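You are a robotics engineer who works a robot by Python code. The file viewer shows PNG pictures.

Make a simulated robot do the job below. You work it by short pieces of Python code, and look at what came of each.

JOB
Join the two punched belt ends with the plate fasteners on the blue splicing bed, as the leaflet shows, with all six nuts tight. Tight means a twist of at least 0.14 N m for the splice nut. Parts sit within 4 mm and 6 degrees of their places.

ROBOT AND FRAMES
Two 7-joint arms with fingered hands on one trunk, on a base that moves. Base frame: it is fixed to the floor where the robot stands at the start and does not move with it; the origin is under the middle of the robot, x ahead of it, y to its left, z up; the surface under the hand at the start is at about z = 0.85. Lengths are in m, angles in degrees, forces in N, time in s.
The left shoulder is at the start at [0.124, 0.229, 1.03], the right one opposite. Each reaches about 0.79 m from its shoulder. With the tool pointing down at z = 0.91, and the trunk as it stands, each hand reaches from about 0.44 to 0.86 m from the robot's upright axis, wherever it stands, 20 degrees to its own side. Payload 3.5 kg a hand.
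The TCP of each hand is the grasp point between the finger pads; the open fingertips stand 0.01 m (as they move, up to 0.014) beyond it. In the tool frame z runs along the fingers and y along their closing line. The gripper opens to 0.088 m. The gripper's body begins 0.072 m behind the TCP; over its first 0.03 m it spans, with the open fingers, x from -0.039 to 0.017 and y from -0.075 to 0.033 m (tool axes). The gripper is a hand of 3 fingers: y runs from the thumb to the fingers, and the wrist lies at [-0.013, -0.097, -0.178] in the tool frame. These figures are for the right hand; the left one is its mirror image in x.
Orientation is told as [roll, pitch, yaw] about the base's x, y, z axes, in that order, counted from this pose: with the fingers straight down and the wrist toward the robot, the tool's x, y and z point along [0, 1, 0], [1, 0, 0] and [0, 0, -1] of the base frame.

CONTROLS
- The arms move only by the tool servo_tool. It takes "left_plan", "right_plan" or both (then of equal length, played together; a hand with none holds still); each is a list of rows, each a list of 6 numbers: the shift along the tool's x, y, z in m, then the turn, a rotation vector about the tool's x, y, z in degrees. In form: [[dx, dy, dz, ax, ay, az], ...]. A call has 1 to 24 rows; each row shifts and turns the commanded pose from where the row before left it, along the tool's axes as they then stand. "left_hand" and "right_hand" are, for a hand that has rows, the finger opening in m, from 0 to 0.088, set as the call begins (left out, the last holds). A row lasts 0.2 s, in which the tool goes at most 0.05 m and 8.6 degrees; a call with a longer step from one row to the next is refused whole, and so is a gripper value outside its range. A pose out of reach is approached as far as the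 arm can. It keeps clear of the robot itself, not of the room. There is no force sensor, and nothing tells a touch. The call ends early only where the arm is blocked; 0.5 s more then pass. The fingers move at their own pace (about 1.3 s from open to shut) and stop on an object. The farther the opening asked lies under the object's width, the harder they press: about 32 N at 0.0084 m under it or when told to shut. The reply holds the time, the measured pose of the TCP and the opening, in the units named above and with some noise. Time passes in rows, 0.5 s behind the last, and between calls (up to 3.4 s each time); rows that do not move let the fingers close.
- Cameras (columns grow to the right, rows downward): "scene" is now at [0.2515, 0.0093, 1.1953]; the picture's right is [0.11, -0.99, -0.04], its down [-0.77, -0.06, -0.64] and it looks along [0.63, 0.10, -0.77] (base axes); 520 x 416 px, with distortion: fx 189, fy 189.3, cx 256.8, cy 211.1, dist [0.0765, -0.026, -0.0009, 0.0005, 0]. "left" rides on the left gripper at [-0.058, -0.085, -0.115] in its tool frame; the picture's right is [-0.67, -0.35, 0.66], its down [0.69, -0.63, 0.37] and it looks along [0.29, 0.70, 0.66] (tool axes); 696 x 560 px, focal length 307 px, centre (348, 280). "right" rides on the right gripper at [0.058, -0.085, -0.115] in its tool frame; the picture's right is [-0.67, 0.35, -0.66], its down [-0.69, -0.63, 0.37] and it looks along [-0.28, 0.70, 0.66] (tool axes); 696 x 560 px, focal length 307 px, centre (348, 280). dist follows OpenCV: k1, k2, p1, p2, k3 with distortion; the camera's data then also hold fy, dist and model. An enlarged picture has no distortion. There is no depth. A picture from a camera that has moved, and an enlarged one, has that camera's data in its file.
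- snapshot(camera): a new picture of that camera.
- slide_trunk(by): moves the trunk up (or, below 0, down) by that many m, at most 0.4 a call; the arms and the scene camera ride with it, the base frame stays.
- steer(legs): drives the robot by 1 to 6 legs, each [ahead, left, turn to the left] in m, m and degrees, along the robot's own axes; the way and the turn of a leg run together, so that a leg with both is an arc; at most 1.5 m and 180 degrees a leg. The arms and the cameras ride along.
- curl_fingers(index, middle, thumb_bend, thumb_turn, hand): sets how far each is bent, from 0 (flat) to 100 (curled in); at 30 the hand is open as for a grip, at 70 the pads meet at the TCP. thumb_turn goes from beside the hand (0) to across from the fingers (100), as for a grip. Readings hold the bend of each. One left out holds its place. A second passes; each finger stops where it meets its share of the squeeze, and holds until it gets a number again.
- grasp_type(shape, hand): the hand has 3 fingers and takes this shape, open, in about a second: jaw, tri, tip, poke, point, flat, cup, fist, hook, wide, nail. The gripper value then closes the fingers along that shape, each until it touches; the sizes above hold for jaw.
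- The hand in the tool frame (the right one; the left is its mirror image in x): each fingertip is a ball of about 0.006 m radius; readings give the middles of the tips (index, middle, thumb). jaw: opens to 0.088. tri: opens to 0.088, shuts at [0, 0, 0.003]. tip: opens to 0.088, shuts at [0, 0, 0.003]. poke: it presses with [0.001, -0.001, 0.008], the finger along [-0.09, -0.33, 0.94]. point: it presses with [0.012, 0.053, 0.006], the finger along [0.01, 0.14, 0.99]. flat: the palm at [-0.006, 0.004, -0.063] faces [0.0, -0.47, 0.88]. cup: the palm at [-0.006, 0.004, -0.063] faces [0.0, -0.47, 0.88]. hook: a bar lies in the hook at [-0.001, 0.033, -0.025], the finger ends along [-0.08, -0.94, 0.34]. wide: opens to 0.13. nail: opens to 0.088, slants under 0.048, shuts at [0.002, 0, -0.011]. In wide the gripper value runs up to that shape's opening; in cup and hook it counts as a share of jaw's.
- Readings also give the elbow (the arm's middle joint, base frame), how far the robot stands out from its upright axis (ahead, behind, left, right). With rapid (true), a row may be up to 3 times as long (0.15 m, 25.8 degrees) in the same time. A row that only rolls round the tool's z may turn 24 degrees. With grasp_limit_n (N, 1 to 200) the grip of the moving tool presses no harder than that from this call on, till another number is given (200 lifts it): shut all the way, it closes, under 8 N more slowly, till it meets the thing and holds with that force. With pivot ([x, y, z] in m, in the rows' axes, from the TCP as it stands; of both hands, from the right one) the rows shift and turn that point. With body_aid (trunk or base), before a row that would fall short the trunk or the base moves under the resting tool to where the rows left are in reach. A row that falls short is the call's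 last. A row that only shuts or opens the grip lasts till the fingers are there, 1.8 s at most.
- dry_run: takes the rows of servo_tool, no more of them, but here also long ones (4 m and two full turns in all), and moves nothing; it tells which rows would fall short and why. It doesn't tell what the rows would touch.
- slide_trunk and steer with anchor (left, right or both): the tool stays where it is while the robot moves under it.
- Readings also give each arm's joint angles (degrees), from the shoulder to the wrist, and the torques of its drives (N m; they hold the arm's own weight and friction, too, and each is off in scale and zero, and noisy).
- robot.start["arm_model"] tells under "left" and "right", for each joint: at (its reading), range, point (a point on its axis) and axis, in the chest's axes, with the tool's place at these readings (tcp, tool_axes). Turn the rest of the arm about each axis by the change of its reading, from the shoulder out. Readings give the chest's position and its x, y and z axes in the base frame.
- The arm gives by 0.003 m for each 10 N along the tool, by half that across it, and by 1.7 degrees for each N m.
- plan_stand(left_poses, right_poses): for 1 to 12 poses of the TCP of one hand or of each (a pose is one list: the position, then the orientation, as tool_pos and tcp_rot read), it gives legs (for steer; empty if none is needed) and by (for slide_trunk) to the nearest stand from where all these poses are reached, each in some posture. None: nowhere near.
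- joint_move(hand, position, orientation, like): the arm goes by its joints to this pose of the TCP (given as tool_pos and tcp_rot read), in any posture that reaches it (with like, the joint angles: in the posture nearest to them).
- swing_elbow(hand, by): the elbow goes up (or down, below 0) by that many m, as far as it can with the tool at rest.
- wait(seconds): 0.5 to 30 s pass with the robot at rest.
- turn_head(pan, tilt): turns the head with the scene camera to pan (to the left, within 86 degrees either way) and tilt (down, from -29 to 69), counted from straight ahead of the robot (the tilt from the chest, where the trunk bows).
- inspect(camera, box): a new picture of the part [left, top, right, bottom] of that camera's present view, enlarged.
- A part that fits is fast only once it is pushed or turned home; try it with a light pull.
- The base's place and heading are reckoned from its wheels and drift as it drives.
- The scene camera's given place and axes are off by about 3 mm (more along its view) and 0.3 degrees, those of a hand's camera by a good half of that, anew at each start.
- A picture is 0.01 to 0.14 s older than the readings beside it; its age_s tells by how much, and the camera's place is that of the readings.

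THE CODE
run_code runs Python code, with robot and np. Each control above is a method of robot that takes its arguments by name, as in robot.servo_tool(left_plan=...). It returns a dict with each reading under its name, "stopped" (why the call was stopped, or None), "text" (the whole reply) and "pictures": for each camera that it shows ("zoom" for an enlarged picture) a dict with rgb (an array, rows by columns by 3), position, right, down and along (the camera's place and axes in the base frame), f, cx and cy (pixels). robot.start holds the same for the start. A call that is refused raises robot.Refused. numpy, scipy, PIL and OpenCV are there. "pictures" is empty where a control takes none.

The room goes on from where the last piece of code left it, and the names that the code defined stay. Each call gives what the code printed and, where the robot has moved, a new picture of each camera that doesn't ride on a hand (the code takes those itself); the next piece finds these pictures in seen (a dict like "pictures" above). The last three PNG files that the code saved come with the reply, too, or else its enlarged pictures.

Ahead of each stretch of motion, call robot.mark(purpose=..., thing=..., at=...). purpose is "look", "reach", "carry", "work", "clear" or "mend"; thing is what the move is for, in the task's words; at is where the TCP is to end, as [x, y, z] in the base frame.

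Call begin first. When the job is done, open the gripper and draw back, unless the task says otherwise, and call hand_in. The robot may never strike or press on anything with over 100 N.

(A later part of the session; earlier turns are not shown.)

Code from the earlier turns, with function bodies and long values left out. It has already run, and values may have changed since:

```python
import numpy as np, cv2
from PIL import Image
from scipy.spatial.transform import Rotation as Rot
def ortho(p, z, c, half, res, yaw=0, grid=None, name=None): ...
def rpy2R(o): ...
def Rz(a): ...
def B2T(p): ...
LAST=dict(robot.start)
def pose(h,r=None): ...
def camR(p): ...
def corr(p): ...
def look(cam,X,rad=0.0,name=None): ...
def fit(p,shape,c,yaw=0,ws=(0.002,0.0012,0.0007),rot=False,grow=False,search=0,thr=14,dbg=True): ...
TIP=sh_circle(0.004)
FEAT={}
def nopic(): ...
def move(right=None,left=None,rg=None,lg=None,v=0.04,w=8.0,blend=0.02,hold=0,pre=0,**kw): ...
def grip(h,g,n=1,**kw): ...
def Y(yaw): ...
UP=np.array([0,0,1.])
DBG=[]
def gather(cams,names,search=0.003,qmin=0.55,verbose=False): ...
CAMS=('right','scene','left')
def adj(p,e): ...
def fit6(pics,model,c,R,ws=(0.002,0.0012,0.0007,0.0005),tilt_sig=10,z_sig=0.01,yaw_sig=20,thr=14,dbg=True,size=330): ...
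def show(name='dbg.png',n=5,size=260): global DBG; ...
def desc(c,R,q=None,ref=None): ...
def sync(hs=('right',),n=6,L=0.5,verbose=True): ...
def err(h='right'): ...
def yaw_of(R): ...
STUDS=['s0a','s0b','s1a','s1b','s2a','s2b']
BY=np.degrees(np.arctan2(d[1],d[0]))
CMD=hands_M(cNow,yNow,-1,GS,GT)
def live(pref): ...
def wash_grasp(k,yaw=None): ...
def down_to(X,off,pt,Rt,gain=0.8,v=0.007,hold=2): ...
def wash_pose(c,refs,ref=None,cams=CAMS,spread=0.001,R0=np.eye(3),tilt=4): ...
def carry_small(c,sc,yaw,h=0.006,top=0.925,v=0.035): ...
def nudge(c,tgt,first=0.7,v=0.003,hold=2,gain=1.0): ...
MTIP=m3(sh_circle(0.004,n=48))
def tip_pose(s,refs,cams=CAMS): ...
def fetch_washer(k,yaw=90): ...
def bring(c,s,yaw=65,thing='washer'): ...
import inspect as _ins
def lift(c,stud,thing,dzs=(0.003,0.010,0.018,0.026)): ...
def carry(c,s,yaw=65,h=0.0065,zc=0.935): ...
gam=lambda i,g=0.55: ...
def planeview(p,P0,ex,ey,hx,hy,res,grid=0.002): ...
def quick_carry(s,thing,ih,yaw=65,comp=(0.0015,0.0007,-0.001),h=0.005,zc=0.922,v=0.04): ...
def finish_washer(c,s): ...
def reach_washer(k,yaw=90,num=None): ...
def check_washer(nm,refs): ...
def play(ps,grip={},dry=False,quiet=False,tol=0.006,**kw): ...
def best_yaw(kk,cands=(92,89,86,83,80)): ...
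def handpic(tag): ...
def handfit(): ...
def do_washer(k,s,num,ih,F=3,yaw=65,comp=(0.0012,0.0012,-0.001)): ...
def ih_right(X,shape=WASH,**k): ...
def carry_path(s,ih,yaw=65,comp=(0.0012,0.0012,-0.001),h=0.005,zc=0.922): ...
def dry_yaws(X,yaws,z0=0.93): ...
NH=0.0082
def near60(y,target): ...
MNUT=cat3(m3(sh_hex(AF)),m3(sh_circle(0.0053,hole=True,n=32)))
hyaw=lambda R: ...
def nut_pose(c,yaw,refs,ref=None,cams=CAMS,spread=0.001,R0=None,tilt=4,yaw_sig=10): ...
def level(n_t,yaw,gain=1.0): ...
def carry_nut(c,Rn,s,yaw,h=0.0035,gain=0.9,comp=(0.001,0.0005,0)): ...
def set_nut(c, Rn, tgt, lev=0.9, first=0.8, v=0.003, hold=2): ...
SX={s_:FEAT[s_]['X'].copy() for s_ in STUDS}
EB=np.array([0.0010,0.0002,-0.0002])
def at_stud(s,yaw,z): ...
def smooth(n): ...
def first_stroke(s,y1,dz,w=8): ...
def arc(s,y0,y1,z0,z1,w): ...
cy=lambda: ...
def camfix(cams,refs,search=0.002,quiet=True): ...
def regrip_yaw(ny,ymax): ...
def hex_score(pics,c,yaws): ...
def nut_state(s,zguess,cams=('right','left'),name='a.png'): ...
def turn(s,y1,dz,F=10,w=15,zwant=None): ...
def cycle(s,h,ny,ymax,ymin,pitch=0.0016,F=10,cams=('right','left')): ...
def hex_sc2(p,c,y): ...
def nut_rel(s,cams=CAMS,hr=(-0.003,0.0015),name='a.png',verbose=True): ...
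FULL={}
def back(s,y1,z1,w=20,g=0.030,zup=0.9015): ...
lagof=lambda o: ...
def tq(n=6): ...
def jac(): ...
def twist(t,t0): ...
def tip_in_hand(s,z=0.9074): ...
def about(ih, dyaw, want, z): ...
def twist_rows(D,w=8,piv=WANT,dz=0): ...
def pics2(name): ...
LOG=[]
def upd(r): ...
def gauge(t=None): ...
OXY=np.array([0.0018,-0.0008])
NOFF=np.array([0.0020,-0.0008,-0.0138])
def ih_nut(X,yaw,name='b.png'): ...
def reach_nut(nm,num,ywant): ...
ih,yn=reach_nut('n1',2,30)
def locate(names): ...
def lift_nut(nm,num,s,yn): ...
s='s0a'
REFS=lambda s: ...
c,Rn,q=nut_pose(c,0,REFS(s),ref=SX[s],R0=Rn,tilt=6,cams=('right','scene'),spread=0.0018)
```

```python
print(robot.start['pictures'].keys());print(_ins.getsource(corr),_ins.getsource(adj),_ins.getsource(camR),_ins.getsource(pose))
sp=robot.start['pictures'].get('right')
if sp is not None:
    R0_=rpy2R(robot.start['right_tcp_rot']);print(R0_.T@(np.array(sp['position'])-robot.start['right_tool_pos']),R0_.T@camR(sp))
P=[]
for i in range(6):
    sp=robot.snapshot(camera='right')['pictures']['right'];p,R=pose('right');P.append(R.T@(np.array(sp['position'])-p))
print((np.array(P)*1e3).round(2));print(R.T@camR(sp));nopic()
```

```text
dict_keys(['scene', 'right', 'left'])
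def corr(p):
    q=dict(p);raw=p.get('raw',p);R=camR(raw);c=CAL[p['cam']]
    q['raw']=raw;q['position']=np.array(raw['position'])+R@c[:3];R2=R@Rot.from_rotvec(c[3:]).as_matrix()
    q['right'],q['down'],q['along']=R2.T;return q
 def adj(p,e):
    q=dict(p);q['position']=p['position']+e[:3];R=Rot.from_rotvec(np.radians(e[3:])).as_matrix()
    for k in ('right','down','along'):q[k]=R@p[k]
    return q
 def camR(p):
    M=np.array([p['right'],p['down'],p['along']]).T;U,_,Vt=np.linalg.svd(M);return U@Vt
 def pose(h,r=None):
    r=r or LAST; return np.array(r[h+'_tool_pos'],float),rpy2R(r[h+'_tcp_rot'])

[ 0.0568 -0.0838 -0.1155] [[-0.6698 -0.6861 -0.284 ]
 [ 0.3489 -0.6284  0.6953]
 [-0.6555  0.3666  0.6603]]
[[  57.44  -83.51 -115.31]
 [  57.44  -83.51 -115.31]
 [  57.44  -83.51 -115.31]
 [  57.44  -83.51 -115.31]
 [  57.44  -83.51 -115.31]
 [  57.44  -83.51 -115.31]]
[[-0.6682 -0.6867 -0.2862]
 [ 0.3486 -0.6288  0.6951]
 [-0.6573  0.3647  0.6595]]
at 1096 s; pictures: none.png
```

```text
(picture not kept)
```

```python
def nut_on(c,Rn,s,zb,lev=0.7,name='a.png',gain=0.85):
    cb_=c-NH*0.5*Rn[:,2]+NH*0.5*UP;tgt=SX[s]+(NH+zb)*UP;tgt[:2]=cb_[:2]+(tgt-cb_)[:2]*gain+(c-cb_)[:2]
    Rn=set_nut(c,Rn,tgt,lev=lev)
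    c,Rn,q=nut_pose(SX[s]+(NH+zb)*UP,0,REFS(s),ref=SX[s],R0=Rz(yaw_of(Rn)),tilt=6,cams=('right','scene'));show(name,n=3,size=330);print(LAST['right_fingertips']);return c,Rn,q
c,Rn,q=nut_on(c,Rn,s,-0.001)
d=c-NH*Rn[:,2]-SX[s];print('bottom',(Rz(-BY)@d*1e3).round(2))
if np.hypot(*d[:2])<0.0014 and sum(q.values())>1.1 and Rn[2,2]>0.993:
    c,Rn,q=nut_on(c,Rn,s,-0.0046,lev=0.3,name='b.png')
```

```text
t=1099.0 right pos [0.451  0.0243 0.9022] err [ 0.  -0.3  0.5] rot [0.5, -1.8, 138.2] rerr [-0.2 -0.1 -0.2] gap 0.0123 bend [73.0, 99.0, 50.0, 100.0]
c [0.4524 0.0236 0.9148] uvz mm [0.2  0.56 7.29] roll/pitch/yaw [ -0.48   0.28 125.44] {'r0': 0.56, 's1': 0.75}
  normal uv deg [-0.6 -0.1] in hand [ -0.3  -1.2 -12.6] nut yaw - hand 0.7
[[0.0037, 0.011, -0.0104], [-0.008, -0.0025, -0.0483], [0.0016, -0.0152, -0.0108]]
bottom [ 0.27  0.57 -0.91]
t=1102.7 right pos [0.4516 0.0225 0.8996] err [ 0.7 -1.5  1.6] rot [0.5, -1.8, 138.2] rerr [-0.1 -0.3 -0.2] gap 0.0123 bend [73.0, 99.0, 50.0, 100.0]
c [0.4524 0.023  0.9116] uvz mm [ 0.06 -0.    4.11] roll/pitch/yaw [ -1.45   1.1  124.99] {'r0': 0.6, 's1': 0.76}
  normal uv deg [-1.8  0.1] in hand [ -0.8   0.1 -12. ] nut yaw - hand 0.2
[[0.0029, 0.0109, -0.0098], [-0.008, -0.0025, -0.0483], [0.0016, -0.0152, -0.0108]]
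at 1103 s; pictures: scene, a.png, b.png
```

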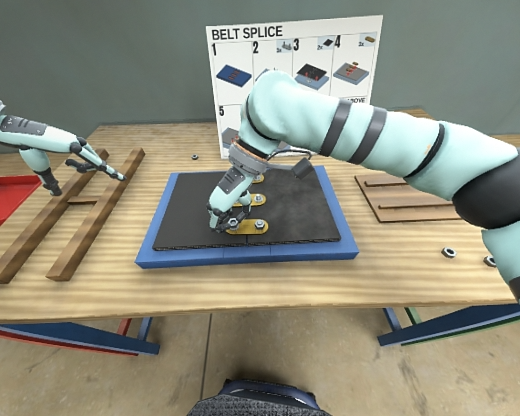

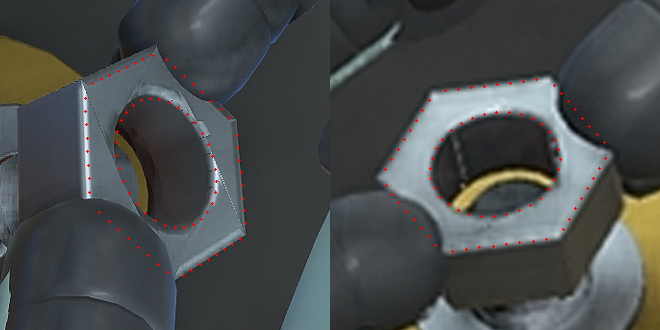

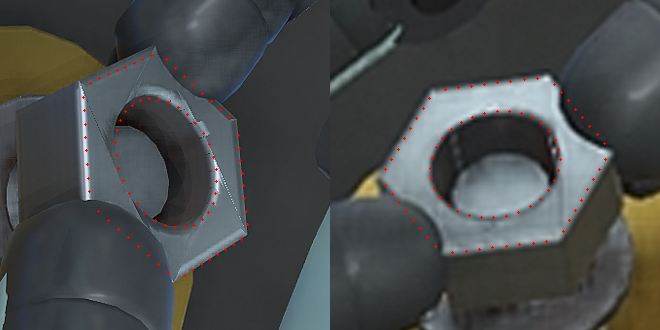

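```python
ZLOW=0.8935;TOT={}
def hpred(s):return 0.00415-TOT[s]*0.0015/360
def start_nut(s,num,Rn,ymin):
    robot.mark(purpose='work',thing='nut %d'%num,at=at_stud(s,ymin,0.897)[0].tolist())
    ps=first_stroke(s,ymin,-0.0008);assert 'every row' in play({'right':ps},dry=True)['text']
    y0=cy()+near60(yaw_of(Rn)-BY-cy(),0)
    play({'right':ps});print('gauge %.3f'%gauge())
    h,ny,qq=nut_state(s,0.0034);TOT[s]=y0-ny;return h,ny
def run_down(s,ny,ymax,ymin,until=1300,nmax=9):
    for i in range(nmax):
        y0=regrip_yaw(ny,ymax);ny0=near60(ny,y0)
        if TOT[s]+(ny0-ymin-4)>until:break
        zw=max(SX[s][2]+hpred(s)-0.0143,ZLOW);back(s,y0,zw+0.0007)
        dz=min(0.0015*(y0-ymin)/360,zw-ZLOW);turn(s,ymin,-dz,F=10,zwant=zw);g=gauge()
        TOT[s]+=ny0-ymin;h,ny,qq=nut_state(s,hpred(s));TOT[s]-=ny-ymin
        print('   total %.0f pred h %.2f gauge %.3f'%(TOT[s],hpred(s)*1e3,g))
        if not -6<ny-ymin<14 or qq<0.9 or abs(h-hpred(s))>0.0013 or LAST['right_finger_gap']<0.008:print('CHECK');break
    return ny
h,ny=start_nut(s,2,Rn,-48)
ny=run_down(s,ny,134,-48,nmax=2)
```

```text
start offset [1.2 0.4 0. ] [-2.1  0.6 -0. ] 23
DRY 23 every row is in reach
right fingertips at the last pose, as now bent (base frame): [[0.461, 0.017, 0.908], [0.444, 0.015, 0.946], [0.439, 0.031, 0.909]]
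t=1108.6 right pos [0.4511 0.019  0.899 ] err [ 0.1 -1.8  1.8] rot [-0.1, -0.3, -34.6] rerr [-0.3 -0.2 -0. ] gap 0.0126 bend [73.0, 99.0, 50.0, 100.0]
gauge 0.054
NUT uvz [ 0.4  -0.34  3.25] yaw -46.5 hand -48.0 lag 1.5 peak 2.5 {'r0': 0.65, 'l1': 0.82} in hand [  4.   -0.6 -11.7] tq [0.42, 0.36, -0.01]
t=1114.8 right pos [0.4511 0.0244 0.8994] err [-0.6 -0.3  2.1] rot [-0.1, -0.2, 145.1] rerr [0.2 0.1 0.2] gap 0.0304 bend [66.0, 93.0, 48.0, 100.0]
t=1118.2 right pos [0.4509 0.0201 0.8957] err [-0.1 -0.7  1.1] rot [0.3, -0.3, -34.9] rerr [ 0.1 -0.4 -0.3] gap 0.0123 bend [73.0, 100.0, 50.0, 100.0]
NUT uvz [-0.52  0.18  2.68] yaw -35.0 hand -48.3 lag 13.3 peak 2.8 {'r0': 0.59, 'l1': 0.79} in hand [  3.   -0.8 -14.4] tq [0.22, 0.02, 0.0]
   total 340 pred h 2.73 gauge 0.042
t=1124.1 right pos [0.4523 0.0231 0.897 ] err [-0.8 -0.7  0.4] rot [0.0, -0.2, 96.3] rerr [ 0.2  0.  -0.1] gap 0.0306 bend [66.0, 93.0, 47.0, 100.0]
t=1128.0 right pos [0.4514 0.0191 0.8953] err [ 0.4 -1.7  0. ] rot [-0.1, 0.2, -34.5] rerr [0.  0.2 0.1] gap 0.0116 bend [73.0, 100.0, 50.0, 100.0]
NUT uvz [ 0.31 -0.38  1.92] yaw -42.0 hand -47.9 lag 5.9 peak 2.6 {'r0': 0.64, 'l1': 0.82} in hand [  3.7  -1.  -14.1] tq [0.09, 0.25, 0.02]
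   total 467 pred h 2.20 gauge 0.032
at 1129 s; pictures: scene, a.png
```

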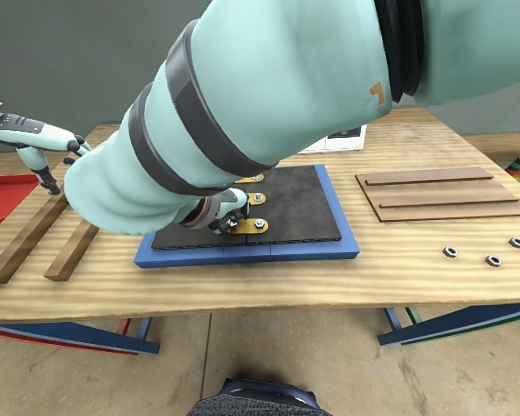

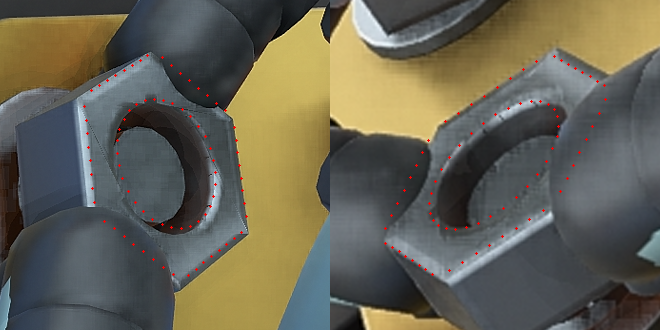

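```python
def turn(s,y1,dz,F=10,w=15,zwant=None):
    p,R=CMD['right'];z=p[2];pre=[(p,R)]
    if zwant is not None:
        e=zwant-pose('right')[0][2]
        if abs(e)>0.0009: z+=0.7*e;pre=[(np.r_[p[:2],z],R)]*3
    play({'right':pre+arc(s,cy(),y1,z,z+dz,w)},{'right':0.0},grasp_limit_n=F)
ny=run_down(s,ny,136,-49,until=1400)
print(TOT,ny)
```

```text
t=1134.8 right pos [0.4498 0.0247 0.8969] err [-1.8 -0.   0.8] rot [-0.1, -0.1, 149.5] rerr [0.1 0.  0.1] gap 0.0298 bend [67.0, 93.0, 49.0, 100.0]
t=1138.7 right pos [0.4511 0.0193 0.8956] err [ 0.1 -1.5  1.4] rot [0.3, 0.1, -35.9] rerr [ 0.3 -0.1 -0.3] gap 0.0119 bend [73.0, 100.0, 50.0, 100.0]
NUT uvz [-0.35 -0.74  0.83] yaw -37.8 hand -49.3 lag 11.6 peak 2.9 {'r0': 0.66, 'l1': 0.72} in hand [  3.   -0.8 -12.7] tq [0.17, 0.07, 0.0]
   total 643 pred h 1.47 gauge 0.029
t=1145.3 right pos [0.4492 0.0245 0.8959] err [-2.4 -0.2  0.6] rot [0.2, -0.2, 149.6] rerr [-0.1  0.3  0.2] gap 0.0308 bend [66.0, 93.0, 48.0, 100.0]
t=1150.4 right pos [0.4499 0.0186 0.8938] err [-1.1 -2.2  0.1] rot [0.1, 0.1, -35.6] rerr [ 0.1  0.  -0. ] gap 0.0103 bend [74.0, 100.0, 50.0, 100.0]
NUT uvz [-1.34 -0.62 -0.25] yaw -40.4 hand -49.0 lag 8.6 peak 2.4 {'r0': 0.59, 'l1': 0.79} in hand [  3.6  -1.  -13.4] tq [0.68, 0.37, -0.03]
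   total 825 pred h 0.71 gauge 0.083
t=1157.2 right pos [0.4479 0.0253 0.8953] err [-3.7  0.6  0.7] rot [0.3, -0.2, 149.5] rerr [-0.2  0.3  0.1] gap 0.0305 bend [66.0, 93.0, 47.0, 100.0]
t=1161.0 right pos [0.4498 0.0197 0.8934] err [-1.2 -1.1  0.2] rot [0.3, 0.2, -35.8] rerr [ 0.4 -0.  -0.2] gap 0.0107 bend [73.0, 100.0, 50.0, 100.0]
NUT uvz [-0.45 -1.91 -1.92] yaw -44.0 hand -49.2 lag 5.3 peak 2.0 {'r0': 0.59, 'l1': 0.7} in hand [  2.6   1.3 -12.1] tq [0.23, 0.06, -0.01]
   total 1009 pred h -0.05 gauge 0.029
CHECK
{'s0a': np.float64(1008.9393099476207)} -43.95015088817364
at 1162 s; pictures: scene, a.png
```

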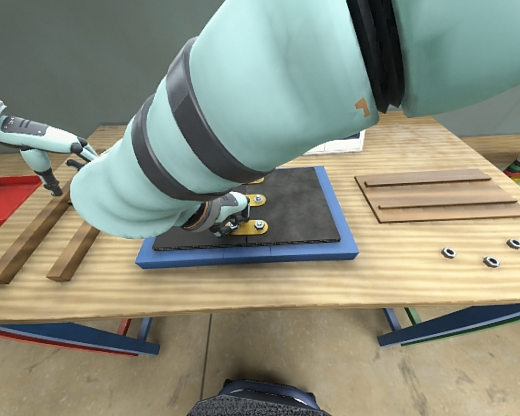

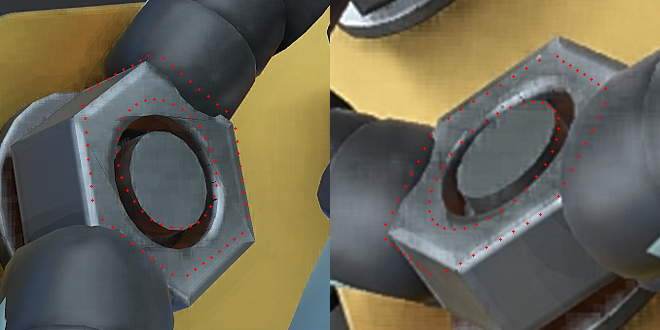

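```python
print([(l['clock']) for l in LOG[-3:]],LAST['robot x, y, heading'],LAST['chest position'])
sync(('right',),12)
FULL={};o=nut_rel(s,cams=('right','left'))
for l in LOG[-8:]:print(l['clock'],l['right_joint angles'],l['right_joint torques'])
```

```text
[1150.4, 1157.2, 1161.0] [0.0016, -0.1133, 5.4] [0.0774, -0.103, 1.0086]
sync right true-my [-3.22  0.35 -0.49] [-0.02  0.01  0.  ] reading-true [ 2.06 -1.48  0.68] [ 0.38 -0.02 -0.23] rms 0.77
   right tip [-1.91  0.43] h 0.05 lag 9.4 q 1.00 0.51
   left tip [-0.68  0.48] h -0.29 lag 7.2 q 0.69 0.50
1124.1 [113.7, 41.4, -73.0, 103.4, 120.3, -63.2, 12.1] [15.55, 3.11, 7.52, -0.65, 0.11, 0.25, 0.04]
1128.0 [157.9, 13.6, -110.5, 93.4, 141.1, -94.9, 163.9] [13.44, 7.0, 5.38, -3.41, 0.09, 0.25, 0.02]
1134.8 [110.1, 26.0, -64.8, 77.1, 157.0, -103.2, -35.9] [17.75, 3.64, 6.81, 0.85, 0.26, 0.27, 0.04]
1138.7 [157.5, 13.0, -111.0, 93.0, 141.2, -94.6, 165.1] [12.56, 6.36, 4.3, -2.82, 0.17, 0.07, 0.0]
1145.3 [110.0, 25.8, -64.8, 76.9, 157.2, -103.6, -35.6] [17.31, 4.08, 6.82, 0.96, 0.27, 0.26, 0.02]
1150.4 [158.5, 13.0, -111.4, 93.4, 141.8, -94.0, 164.4] [12.17, 5.97, 5.23, -2.31, 0.68, 0.37, -0.03]
1157.2 [109.5, 25.9, -65.0, 77.2, 156.9, -103.1, -36.0] [17.9, 3.5, 6.9, 0.82, 0.27, 0.26, 0.03]
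1161.0 [157.6, 12.9, -110.9, 93.3, 141.2, -94.4, 165.4] [13.21, 6.51, 4.73, -3.14, 0.23, 0.06, -0.01]
at 1166 s; pictures: scene, a.png
```

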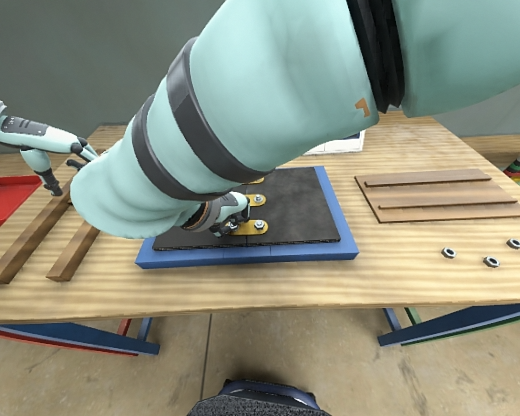

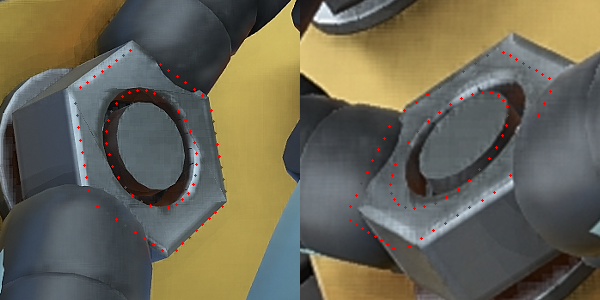

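```python
def stud_xy(s):
    E,_=camfix(('scene',),REFS(s)+live('n')[1:]);p=adj(look('scene',SX[s],0.02),E['scene']);h=hpred(s);best=None
    if h<0.0008:
        for dx in (0,-1,1):
            for dy in (0,-1,1):
                f=fit(p,TIP,SX[s]+[dx*0.001,dy*0.001,0],ws=(0.0008,0.0005,0.0004),dbg=False)
                if f and (best is None or f['q']>best['q']+0.02):best=f
        if best and best['q']>0.8:return best['c']-SX[s]
        return None
    c0=SX[s]+h*UP;ys=np.arange(0,60,2.0);y=ys[hex_score([p],c0,ys).argmax()]
    c,R,q=fit6([p],MNUT,c0,Rz(y),ws=(0.0012,0.0007,0.0005),tilt_sig=0.05,yaw_sig=3,z_sig=0.00001,dbg=False)
    return (c-c0)*[1,1,0] if list(q.values())[0]>0.7 else None
def regrip(s,y0,zw):
    back(s,y0,zw+ZB[0]);c0=CMD['right'][0].copy();sync(('right',),6,verbose=False);d=stud_xy(s)
    print('   drift',((CMD['right'][0]-c0)*1e3).round(1),'stud moved',None if d is None else (Rz(-BY)@d*1e3).round(1))
    if d is not None and np.linalg.norm(d)<0.003:SX[s]=SX[s]+0.7*d*[1,1,0]
    CMD['right']=(CMD['right'][0],Y(hyaw(CMD['right'][1])))
ZB=[0.0]
def turn(s,y1,dz,F=10,w=15,zwant=None):
    p,R=CMD['right'];z=p[2];pre=[(p,R)]
    if zwant is not None:
        e=zwant-pose('right')[0][2]
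        if abs(e)>0.0009:z+=0.7*e
    p2,R2=at_stud(s,cy(),z)
    if np.linalg.norm(p2-p)>0.0012 or z!=p[2]:pre=[(p2,R)]*3
    play({'right':pre+arc(s,cy(),y1,z,z+dz,w)},{'right':0.0},grasp_limit_n=F)
def nut_yaw(s,cams=('right','left')):
    E,_=camfix(cams,REFS(s));ys=np.arange(0,60,1.5);g=np.arange(-0.002,0.00201,0.0005);tot=np.zeros(len(ys));c0=SX[s]+max(hpred(s),-0.0021)*UP;ims=[]
    for cam in cams:
        p=adj(look(cam,c0,0.02),E[cam]);S=np.array([hex_score([p],c0+[a,b,0],ys) for a in g for b in g]);tot+=S.max(0)
        i,j=np.unravel_index(S.argmax(),S.shape);fit6([p],MNUT,c0+[g[i//len(g)],g[i%len(g)],0],Rz(ys[j]),ws=(0.0004,),tilt_sig=0.01,yaw_sig=0.01,z_sig=0.00001,size=300)
    show('a.png',n=3,size=300);hy=hyaw(pose('right')[1]);lag=(ys[tot.argmax()]-hy+12)%60-12
    print('   nut yaw %.1f lag %.1f peak %.2f'%(hy-BY+lag,lag,tot.max()/np.median(tot)));return hy-BY+lag
def run_down(s,ny,ymax,ymin,until=1400,nmax=9):
    for i in range(nmax):
        y0=regrip_yaw(ny,ymax);ny0=near60(ny,y0)
        if TOT[s]+(ny0-ymin-4)>until:break
        zw=max(SX[s][2]+hpred(s)-0.0143,ZLOW);regrip(s,y0,zw)
        dz=min(0.0015*(y0-ymin)/360,zw-ZLOW);turn(s,ymin,-dz,F=10,zwant=zw);g=gauge()
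        TOT[s]+=ny0-ymin;ny=nut_yaw(s);TOT[s]-=ny-ymin
        print('   total %.0f pred h %.2f gauge %.3f'%(TOT[s],hpred(s)*1e3,g))
        if not -6<ny-ymin<15 or LAST['right_finger_gap']<0.008:print('CHECK');break
    return ny
ny=nut_yaw(s)
ny=run_down(s,ny,136,-49,until=1400)
o=nut_rel(s,cams=('right','left'),name='b.png');print(TOT,ny)
```

```text
nut yaw -44.9 lag 4.3 peak 1.63
t=1176.3 right pos [0.4517 0.023  0.8938] err [ 0.  -1.7  0.3] rot [0.0, 0.0, 146.7] rerr [0.  0.  0.2] gap 0.0302 bend [65.0, 93.0, 47.0, 100.0]
   drift [-0.3 -0.8  0.2] stud moved [-1.6  0.8  0. ]
t=1181.7 right pos [0.4488 0.02   0.8924] err [-0.9 -1.1 -1.3] rot [0.0, 0.0, -35.8] rerr [ 0.   0.  -0.2] gap 0.0103 bend [73.0, 100.0, 50.0, 100.0]
   nut yaw -40.4 lag 8.8 peak 1.75
   total 1184 pred h -0.79 gauge -0.029
t=1189.2 right pos [0.4493 0.0243 0.8927] err [-1.1 -0.7 -0.8] rot [0.2, -0.3, 149.6] rerr [-0.   0.4  0.2] gap 0.0308 bend [65.0, 93.0, 46.0, 100.0]
   drift [-0.5 -0.5  0.2] stud moved [-0.1  0.5  0. ]
t=1195.0 right pos [0.4505 0.0197 0.8931] err [ 0.9 -1.7 -0.6] rot [0.2, 0.2, -35.7] rerr [ 0.3  0.  -0.1] gap 0.0110 bend [73.0, 100.0, 50.0, 100.0]
   nut yaw -38.9 lag 10.2 peak 1.83
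   total 1363 pred h -1.53 gauge -0.006
   right tip [-0.32 -0.56] h -2.24 lag 8.6 q 0.90 0.45
   left tip [-0.16 -0.5 ] h -2.04 lag 4.9 q 0.90 0.56
{'s0a': np.float64(1362.9393099476206)} -38.92582177125658
at 1201 s; pictures: scene, a.png, b.png
```

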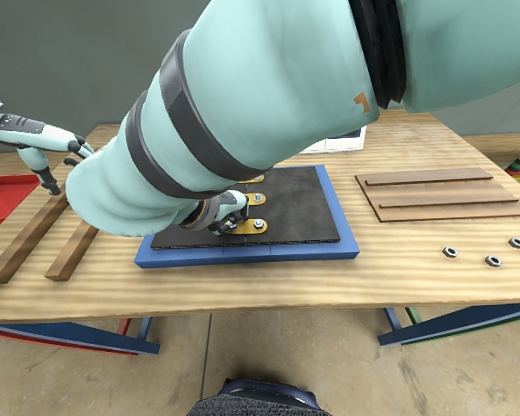

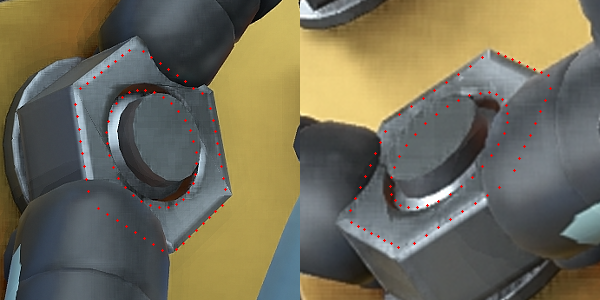

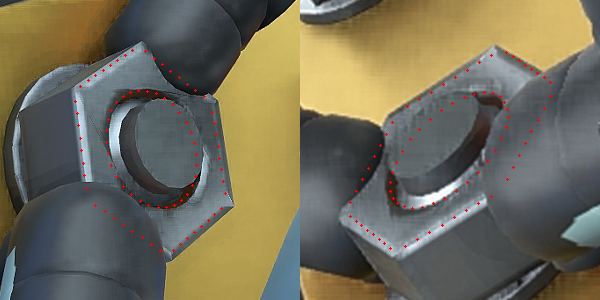

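```python
def tighten(s,y0,goal=0.27,ymin=-46,step0=20):
    regrip(s,y0,ZLOW-0.0003);g0=np.mean([gauge()]+[gauge(np.array(upd(robot.wait(seconds=0.5))['right_joint torques'])) for i in range(2)])
    p,R=CMD['right'];e=ZLOW-0.0004-pose('right')[0][2];z=p[2]+(0.7*e if abs(e)>0.0007 else 0);p2,_=at_stud(s,cy(),z)
    play({'right':[(p2,R)]*4},{'right':0.0},grasp_limit_n=200);print('g0 %.3f shut %.3f'%(g0,gauge()),LAST['right_fingertips'][::2])
    g=gauge();hist=[]
    while cy()>ymin+5:
        D=min(step0 if g<0.06 else 10,cy()-ymin);play({'right':twist_rows(D,w=7,piv=OXY)},quiet=True);g=gauge();hist.append(g)
        print('  yaw %.1f gauge %.3f gap %.4f z %.4f'%(cy(),g,LAST['right_finger_gap'],pose('right')[0][2]),LAST['right_fingertips'][::2],LAST['right_joint torques'][4:])
        if g>=goal or LAST['right_finger_gap']<0.004:break
        if len(hist)>2 and max(hist)>0.12 and g<max(hist)-0.08:print('dropped');break
    t=tq(2);print('held gauge %.3f'%gauge(t));ny=nut_yaw(s);return t,ny
robot.mark(purpose='work',thing='nut 2',at=at_stud(s,0,ZLOW)[0].tolist())
t,ny=tighten(s,80)
```

```text
t=1204.4 right pos [0.45   0.025  0.8949] err [-1.7  0.7  1.7] rot [0.0, 0.0, 93.2] rerr [ 0.   0.  -0.2] gap 0.0313 bend [66.0, 93.0, 47.0, 100.0]
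   drift [-0.9  0.4 -0. ] stud moved [0.3 1.1 0. ]
t=1208.4 right pos [0.4514 0.0259 0.8914] err [-0.4  0.8 -0.6] rot [0.1, -0.1, 93.2] rerr [ 0.1  0.1 -0.2] gap 0.0130 bend [73.0, 95.0, 50.0, 100.0]
g0 -0.022 shut -0.021 [[0.0024, 0.0122, -0.0102], [0.0018, -0.0149, -0.0113]]
  yaw 59.9 gauge -0.015 gap 0.0101 z 0.8914 [[0.0024, 0.0122, -0.0102], [0.002, -0.0145, -0.0114]] [0.16, 0.19, 0.02]
  yaw 39.9 gauge 0.012 gap 0.0098 z 0.8917 [[0.0037, 0.012, -0.0104], [0.0031, -0.014, -0.0113]] [0.23, 0.27, 0.04]
  yaw 19.9 gauge -0.035 gap 0.0094 z 0.8922 [[0.0036, 0.0113, -0.0105], [0.0019, -0.0134, -0.0113]] [-0.17, 0.2, 0.02]
  yaw -0.1 gauge 0.038 gap 0.0093 z 0.8926 [[0.0036, 0.0113, -0.0105], [0.0019, -0.0134, -0.0113]] [-0.36, 0.21, 0.11]
  yaw -20.1 gauge 0.056 gap 0.0064 z 0.8925 [[0.0025, 0.0101, -0.0108], [0.0006, -0.0137, -0.0115]] [0.2, -0.09, 0.01]
  yaw -40.1 gauge 0.127 gap 0.0051 z 0.8924 [[0.004, 0.009, -0.0095], [-0.0043, -0.0134, -0.0113]] [0.69, -0.33, -0.01]
  yaw -46.0 gauge 0.173 gap 0.0045 z 0.8925 [[0.004, 0.009, -0.0095], [-0.0043, -0.0134, -0.0113]] [0.75, -0.18, 0.03]
tq [11.23   7.19   2.82  -1.445  0.71  -0.18   0.005] sd [0.05  0.01  0.02  0.005 0.02  0.    0.015]
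held gauge 0.139
   nut yaw -19.4 lag 26.3 peak 1.65
at 1218 s; pictures: scene, a.png
```

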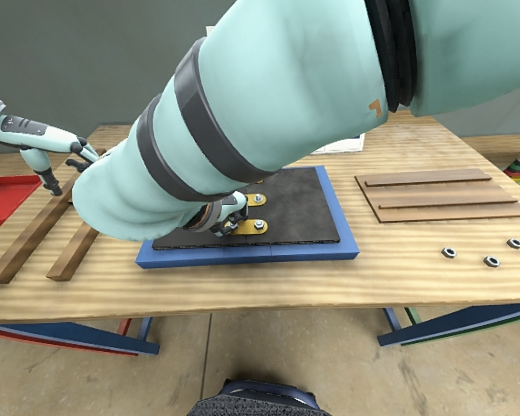

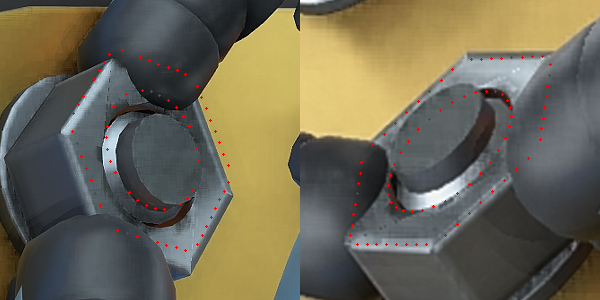

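```python
TOT[s]+=100
t,ny=tighten(s,38,step0=10,ymin=-12)
pics2('b.png')
```

```text
t=1223.8 right pos [0.453  0.022  0.8935] err [ 1.  -1.7  0.3] rot [-0.2, 0.2, 51.4] rerr [-0.3 -0.  -0. ] gap 0.0304 bend [66.0, 93.0, 46.0, 100.0]
   drift [ 0.4 -0.4 -0.2] stud moved None
t=1228.0 right pos [0.451 0.024 0.894] err [-1.   0.4  1. ] rot [-0.1, 0.2, 51.5] rerr [-0.2  0.   0.1] gap 0.0091 bend [73.0, 98.0, 50.0, 100.0]
g0 -0.010 shut -0.007 [[0.0031, 0.0107, -0.0107], [0.0025, -0.0138, -0.0112]]
  yaw 27.9 gauge 0.069 gap 0.0089 z 0.8939 [[0.0031, 0.0107, -0.0107], [-0.0005, -0.0139, -0.0107]] [-0.07, -0.23, 0.03]
  yaw 17.9 gauge 0.070 gap 0.0085 z 0.8940 [[0.0031, 0.0111, -0.0101], [-0.0005, -0.0139, -0.0107]] [0.17, -0.43, -0.02]
  yaw 7.9 gauge 0.120 gap 0.0084 z 0.8939 [[0.0031, 0.0111, -0.0101], [-0.0005, -0.0139, -0.0107]] [0.72, -0.27, -0.03]
  yaw -2.1 gauge 0.163 gap 0.0084 z 0.8939 [[0.0031, 0.0111, -0.0101], [-0.0012, -0.0142, -0.0114]] [0.98, -0.03, -0.01]
  yaw -12.0 gauge 0.242 gap 0.0086 z 0.8940 [[0.0032, 0.0111, -0.0085], [-0.0012, -0.0142, -0.0114]] [1.17, -0.1, 0.02]
tq [11.61   5.105  4.235 -0.11   1.105 -0.03   0.025] sd [0.11  0.115 0.045 0.07  0.015 0.01  0.005]
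held gauge 0.231
   nut yaw -1.4 lag 10.1 peak 1.77
at 1237 s; pictures: scene, a.png, b.png
```

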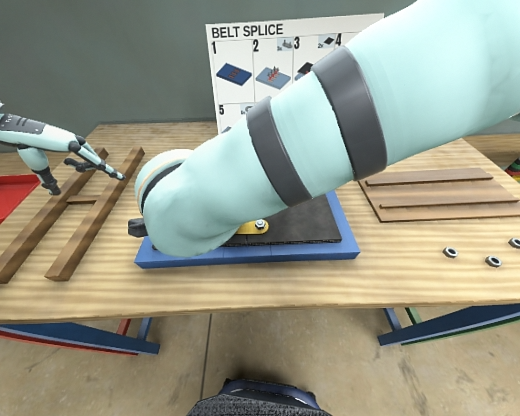

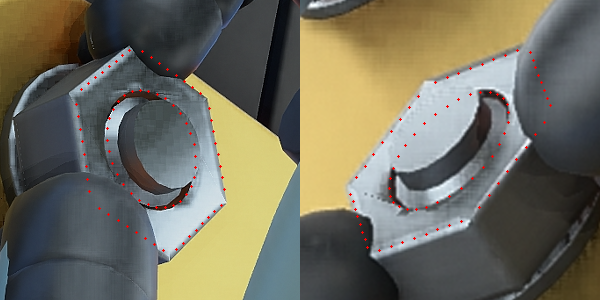

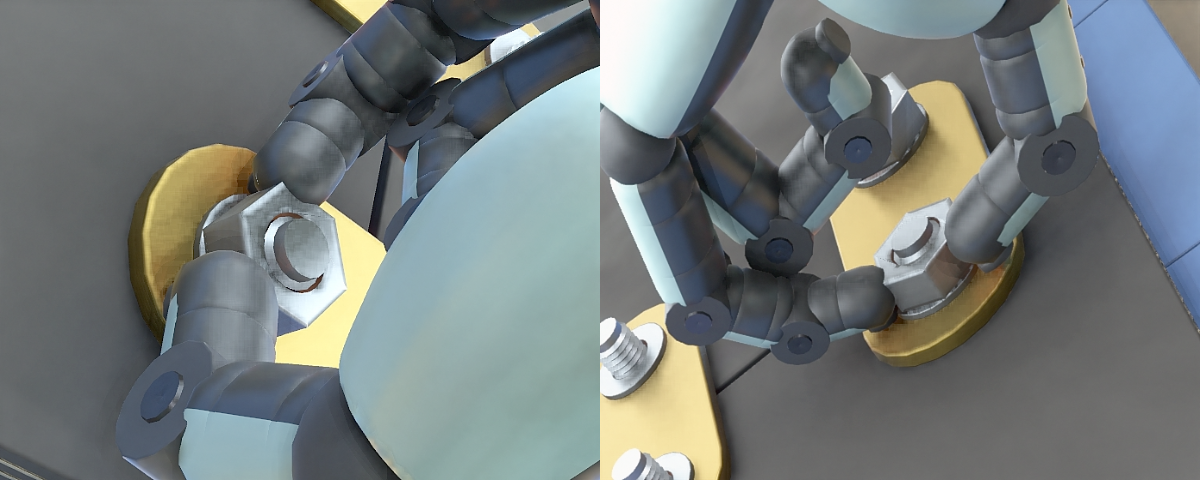

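```python
def step_twist(D,dx=0):
    rows=twist_rows(D,w=7,piv=OXY);n=len(rows)
    play({'right':[(p+R[:,0]*dx*(i+1)/n,R) for i,(p,R) in enumerate(rows)]},quiet=True);p,R=pose('right')
    print('  yaw %.1f gauge %.3f gap %.4f z %.4f'%(cy(),gauge(),LAST['right_finger_gap'],p[2]),LAST['right_fingertips'][::2],LAST['right_joint torques'][4:],'rerr',np.degrees(Rot.from_matrix(CMD['right'][1].T@R).as_rotvec()).round(1))
for i in range(2):
    step_twist(8,0.0005);ny=nut_yaw(s)
    if LAST['right_joint torques'][6]>0.16 or ny-cy()>24:break
t=tq(2);print(gauge(t));pics2('b.png')
```

```text
yaw -20.0 gauge 0.233 gap 0.0067 z 0.8929 [[0.0019, 0.0105, -0.0101], [0.0059, -0.0115, -0.0109]] [1.51, -0.07, -0.05] rerr [-0.4 -0.3 -0.5]
   nut yaw 1.6 lag 21.1 peak 1.71
  yaw -28.0 gauge 0.220 gap 0.0058 z 0.8924 [[0.0031, 0.0099, -0.0098], [0.0046, -0.0102, -0.0109]] [1.66, -0.18, -0.09] rerr [-0.3 -0.1 -0.1]
   nut yaw -1.4 lag 26.5 peak 1.90
tq [12.135  5.805  4.795  0.39   1.625 -0.12  -0.08 ] sd [0.035 0.005 0.035 0.    0.005 0.01  0.01 ]
0.21482978371146036
at 1250 s; pictures: scene, a.png, b.png
```

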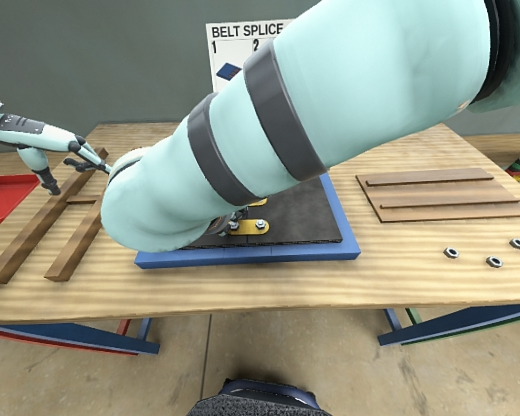

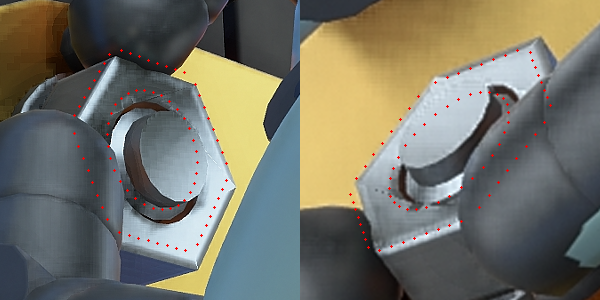

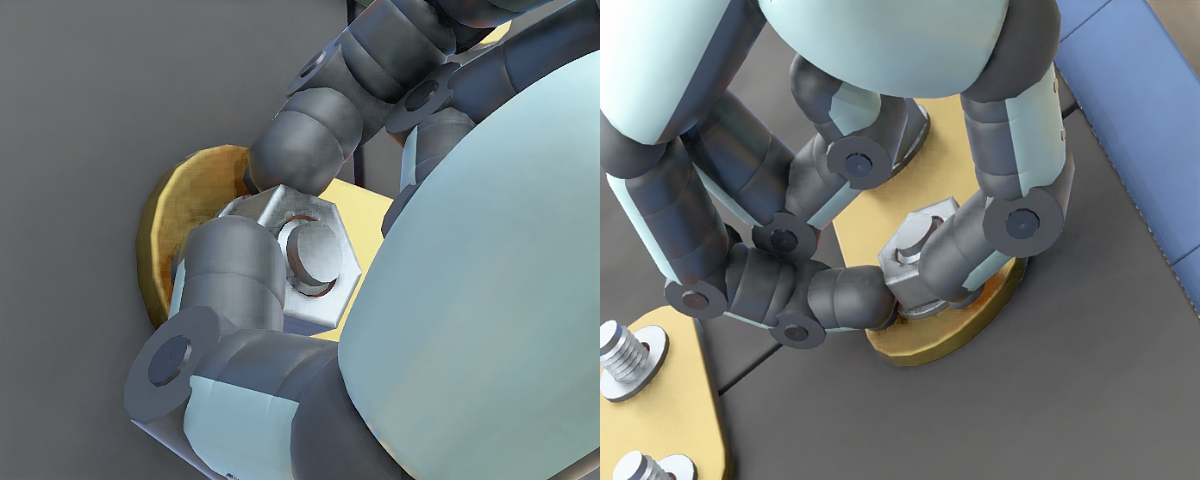

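```python
TOT[s]+=42;OXY=np.array([0.0036,-0.0008])
robot.mark(purpose='work',thing='nut 2',at=at_stud(s,20,ZLOW)[0].tolist())
regrip(s,56,ZLOW-0.0005);t0=tq(3);print('g0',gauge(t0))
ih,ny=tip_in_hand(s)
p,R=CMD['right'];e=ZLOW-0.0006-pose('right')[0][2];z=p[2]+(0.7*e if abs(e)>0.0007 else 0);p2,_=at_stud(s,cy(),z)
play({'right':[(p2,R)]*4},{'right':0.0},grasp_limit_n=200);t=tq(2);print('shut %.3f'%gauge(t),LAST['right_fingertips'][::2])
ims=[look(c_,SX[s],0.012) for c_ in CAMS]
Image.fromarray(np.hstack([cv2.resize(gam(i['rgb'],0.7),(460,370)) for i in ims])).save('a.png')
E,_=camfix(CAMS,REFS(s)+live('n')[1:])
Image.fromarray(np.hstack([ortho(adj(look(c_,SX[s],0.022),E[c_]),0.9045,SX[s][:2],0.022,0.0001,hyaw(R),0.004) for c_ in CAMS])).save('b.png')
```

```text
t=1253.1 right pos [0.4539 0.0227 0.8923] err [ 0.2 -0.9 -0.7] rot [-0.3, 0.1, 69.4] rerr [-0.2 -0.2 -0. ] gap 0.0311 bend [65.0, 93.0, 45.0, 100.0]
   drift [-0.2  0.   0.1] stud moved [-0.2 -1.5  0. ]
tq [14.937  3.547  7.33  -1.053 -0.17   0.19   0.02 ] sd [0.09  0.065 0.049 0.012 0.022 0.008 0.   ]
g0 -0.002726778640970845
  stud in hand [  4.11  -1.68 -15.22] q 0.81 nut yaw 57.6 lag 1.8
t=1259.8 right pos [0.4529 0.0226 0.8924] err [-0.9  0.  -0.7] rot [-0.2, 0.1, 69.2] rerr [-0.2 -0.2 -0.2] gap 0.0128 bend [73.0, 94.0, 50.0, 100.0]
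tq [14.68   3.55   6.92  -0.94  -0.125  0.13  -0.035] sd [0.24  0.05  0.07  0.07  0.005 0.02  0.005]
shut -0.063 [[0.0023, 0.0113, -0.0092], [0.0022, -0.014, -0.0114]]
at 1263 s; pictures: scene, a.png, b.png
```

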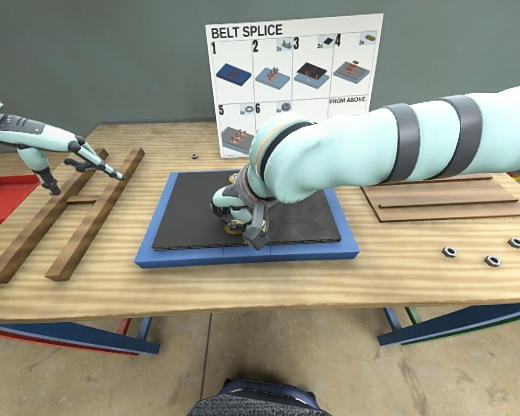

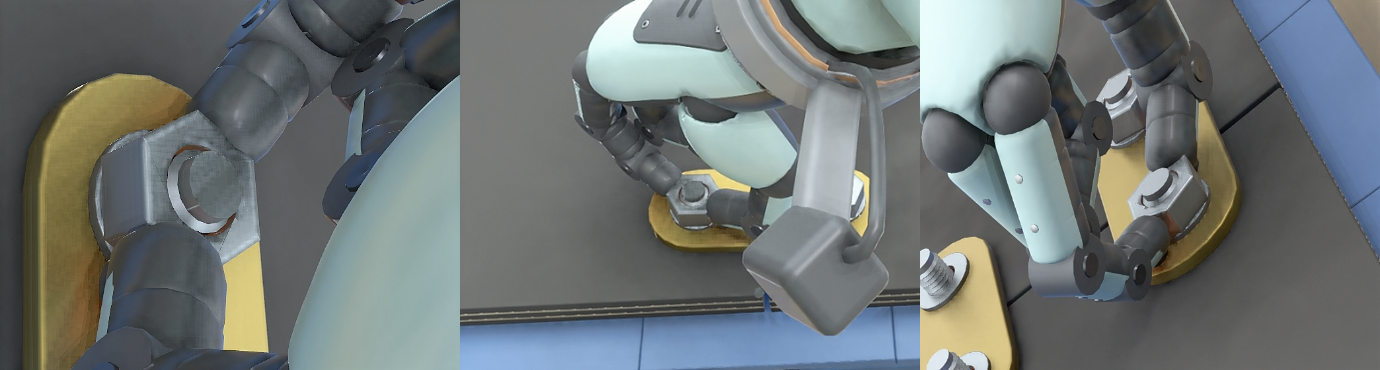

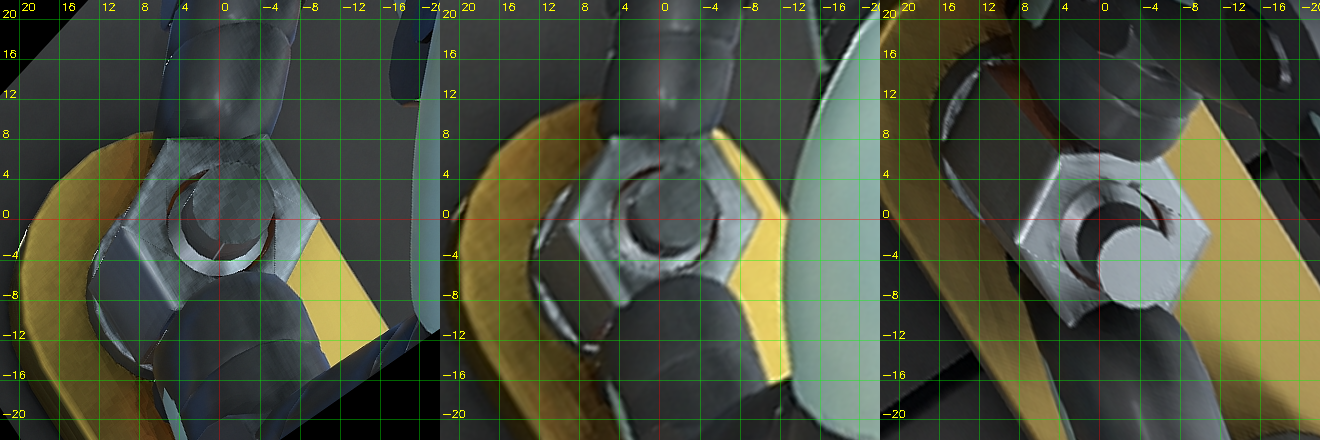

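```python
IM=[]
def top_view():
    p=look('right',SX[s],0.022);IM.append(ortho(p,0.9045,SX[s][:2],0.02,0.00015,hyaw(CMD['right'][1]),None))
for i in range(5):
    step_twist(8);top_view();tt=LAST['right_joint torques']
    if tt[6]>0.2 or tt[4]>1.2 or LAST['right_finger_gap']<0.006:break
ny=nut_yaw(s);t=tq(2);print(gauge(t));Image.fromarray(np.hstack(IM)).save('b.png')
```

```text
yaw 48.0 gauge -0.014 gap 0.0091 z 0.8931 [[0.003, 0.0108, -0.0085], [0.0003, -0.0143, -0.0113]] [-0.51, -0.05, -0.01] rerr [-0.2  0.  -0.1]
  yaw 40.0 gauge 0.073 gap 0.0085 z 0.8923 [[0.003, 0.0108, -0.0085], [-0.0012, -0.0145, -0.0113]] [-0.55, -0.06, 0.08] rerr [-0.3  0.1 -0.1]
  yaw 32.0 gauge 0.046 gap 0.0085 z 0.8924 [[0.003, 0.0108, -0.0085], [-0.002, -0.0138, -0.0111]] [-0.2, -0.16, 0.03] rerr [-0.1  0.2 -0.4]
  yaw 24.0 gauge 0.164 gap 0.0085 z 0.8934 [[0.003, 0.0108, -0.0085], [-0.004, -0.0132, -0.0121]] [0.09, -0.52, 0.05] rerr [-0.2  0.1 -0.5]
  yaw 16.0 gauge 0.205 gap 0.0079 z 0.8935 [[0.003, 0.0108, -0.0085], [-0.0055, -0.0129, -0.0111]] [0.09, -0.77, 0.06] rerr [ 0.2  0.4 -0.8]
numpy/_core/fromnumeric.py:3860: RuntimeWarning: Mean of empty slice.
  return _methods._mean(a, axis=axis, dtype=dtype,
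numpy/_core/_methods.py:144: RuntimeWarning: invalid value encountered in scalar divide
  ret = ret.dtype.type(ret / rcount)
Traceback (most recent call last):
  File "code216", line 29, in nut_yaw
    E,_=camfix(cams,REFS(s));ys=np.arange(0,60,1.5);g=np.arange(-0.002,0.00201,0.0005);tot=np.zeros(len(ys));c0=SX[s]+max(hpred(s),-0.0021)*UP;ims=[]
        ~~~~~~^^^^^^^^^^^^^^
  File "code186", line 18, in camfix
    X,E,bad=local(o,{})
            ~~~~~^^^^^^
  File "code38", line 18, in local
    X,E=un(x);rr=res(x,True)
                 ~~~^^^^^^^^
  File "code38", line 13, in res
    if parts:return np.linalg.norm(out,axis=1)*0.12
                    ~~~~~~~~~~~~~~^^^^^^^^^^^^
numpy.exceptions.AxisError: axis 1 is out of bounds for array of dimension 1
at 1270 s; pictures: scene, 4996_zoom.png, 4997_zoom.png, 4998_zoom.png
```

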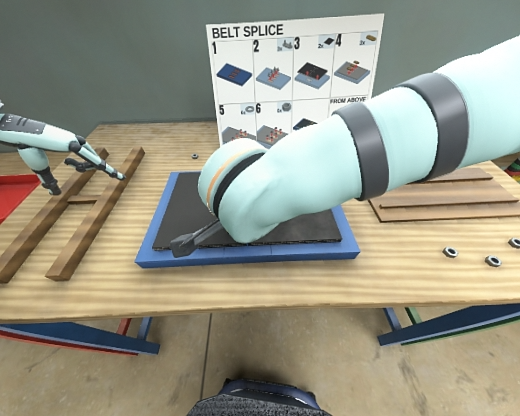

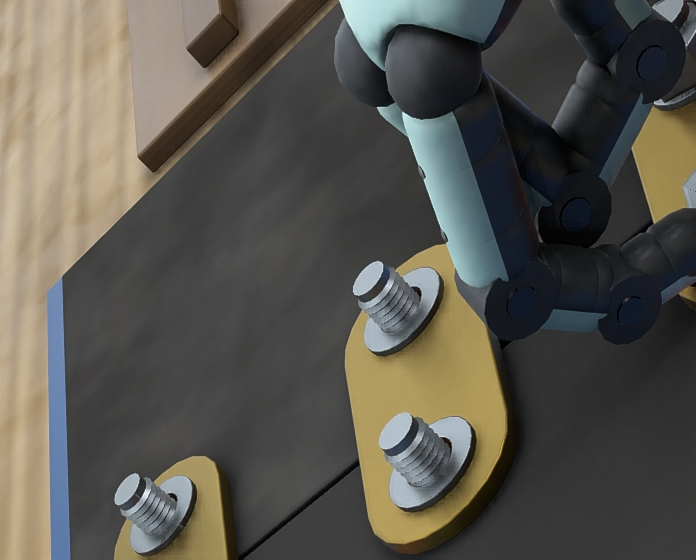

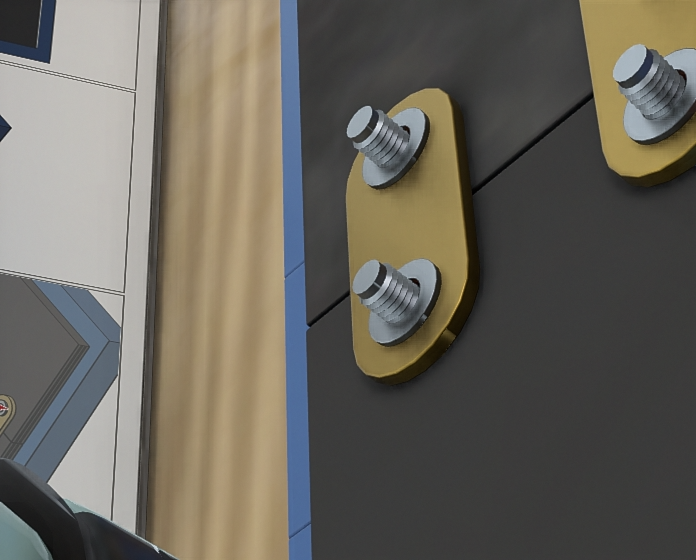

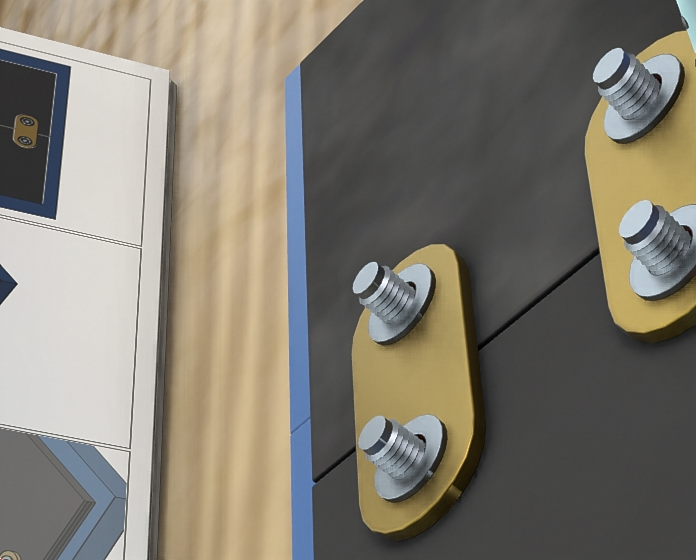

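```python
top_view();Image.fromarray(np.hstack(IM)).save('b.png')
t=tq(2);print(gauge(t),LAST['robot x, y, heading'],err('right'))
o,fs=gather(('scene','left','right'),STUDS+live('n'),0.006);DBG.clear()
for nm_,p,X in o:print(nm_,p['cam'],(Rz(-BY)@(X-FEAT[nm_]['X'])*1e3).round(1))
pics2('a.png')
```

```text
tq [14.57   2.31   8.17  -0.245  0.34   0.51   0.12 ] sd [0.04  0.    0.03  0.055 0.    0.    0.01 ]
0.1104811186178681 [0.0017, -0.1133, 5.4] [ 0.003  -0.0025 -0.0009]
n2 scene [-0.  -0.1  0. ]
n3 scene [ 0.1 -0.2  0. ]
s0a left [-2.8 -0.5  0. ]
s1a left [-1.5 -0.7  0. ]
s1b left [-1.5 -1.1  0. ]
s2a left [-1.3 -0.9  0. ]
s2b left [-1.  -1.5  0. ]
s0a right [-2.9  1.   0. ]
at 1276 s; pictures: scene, b.png, a.png
```

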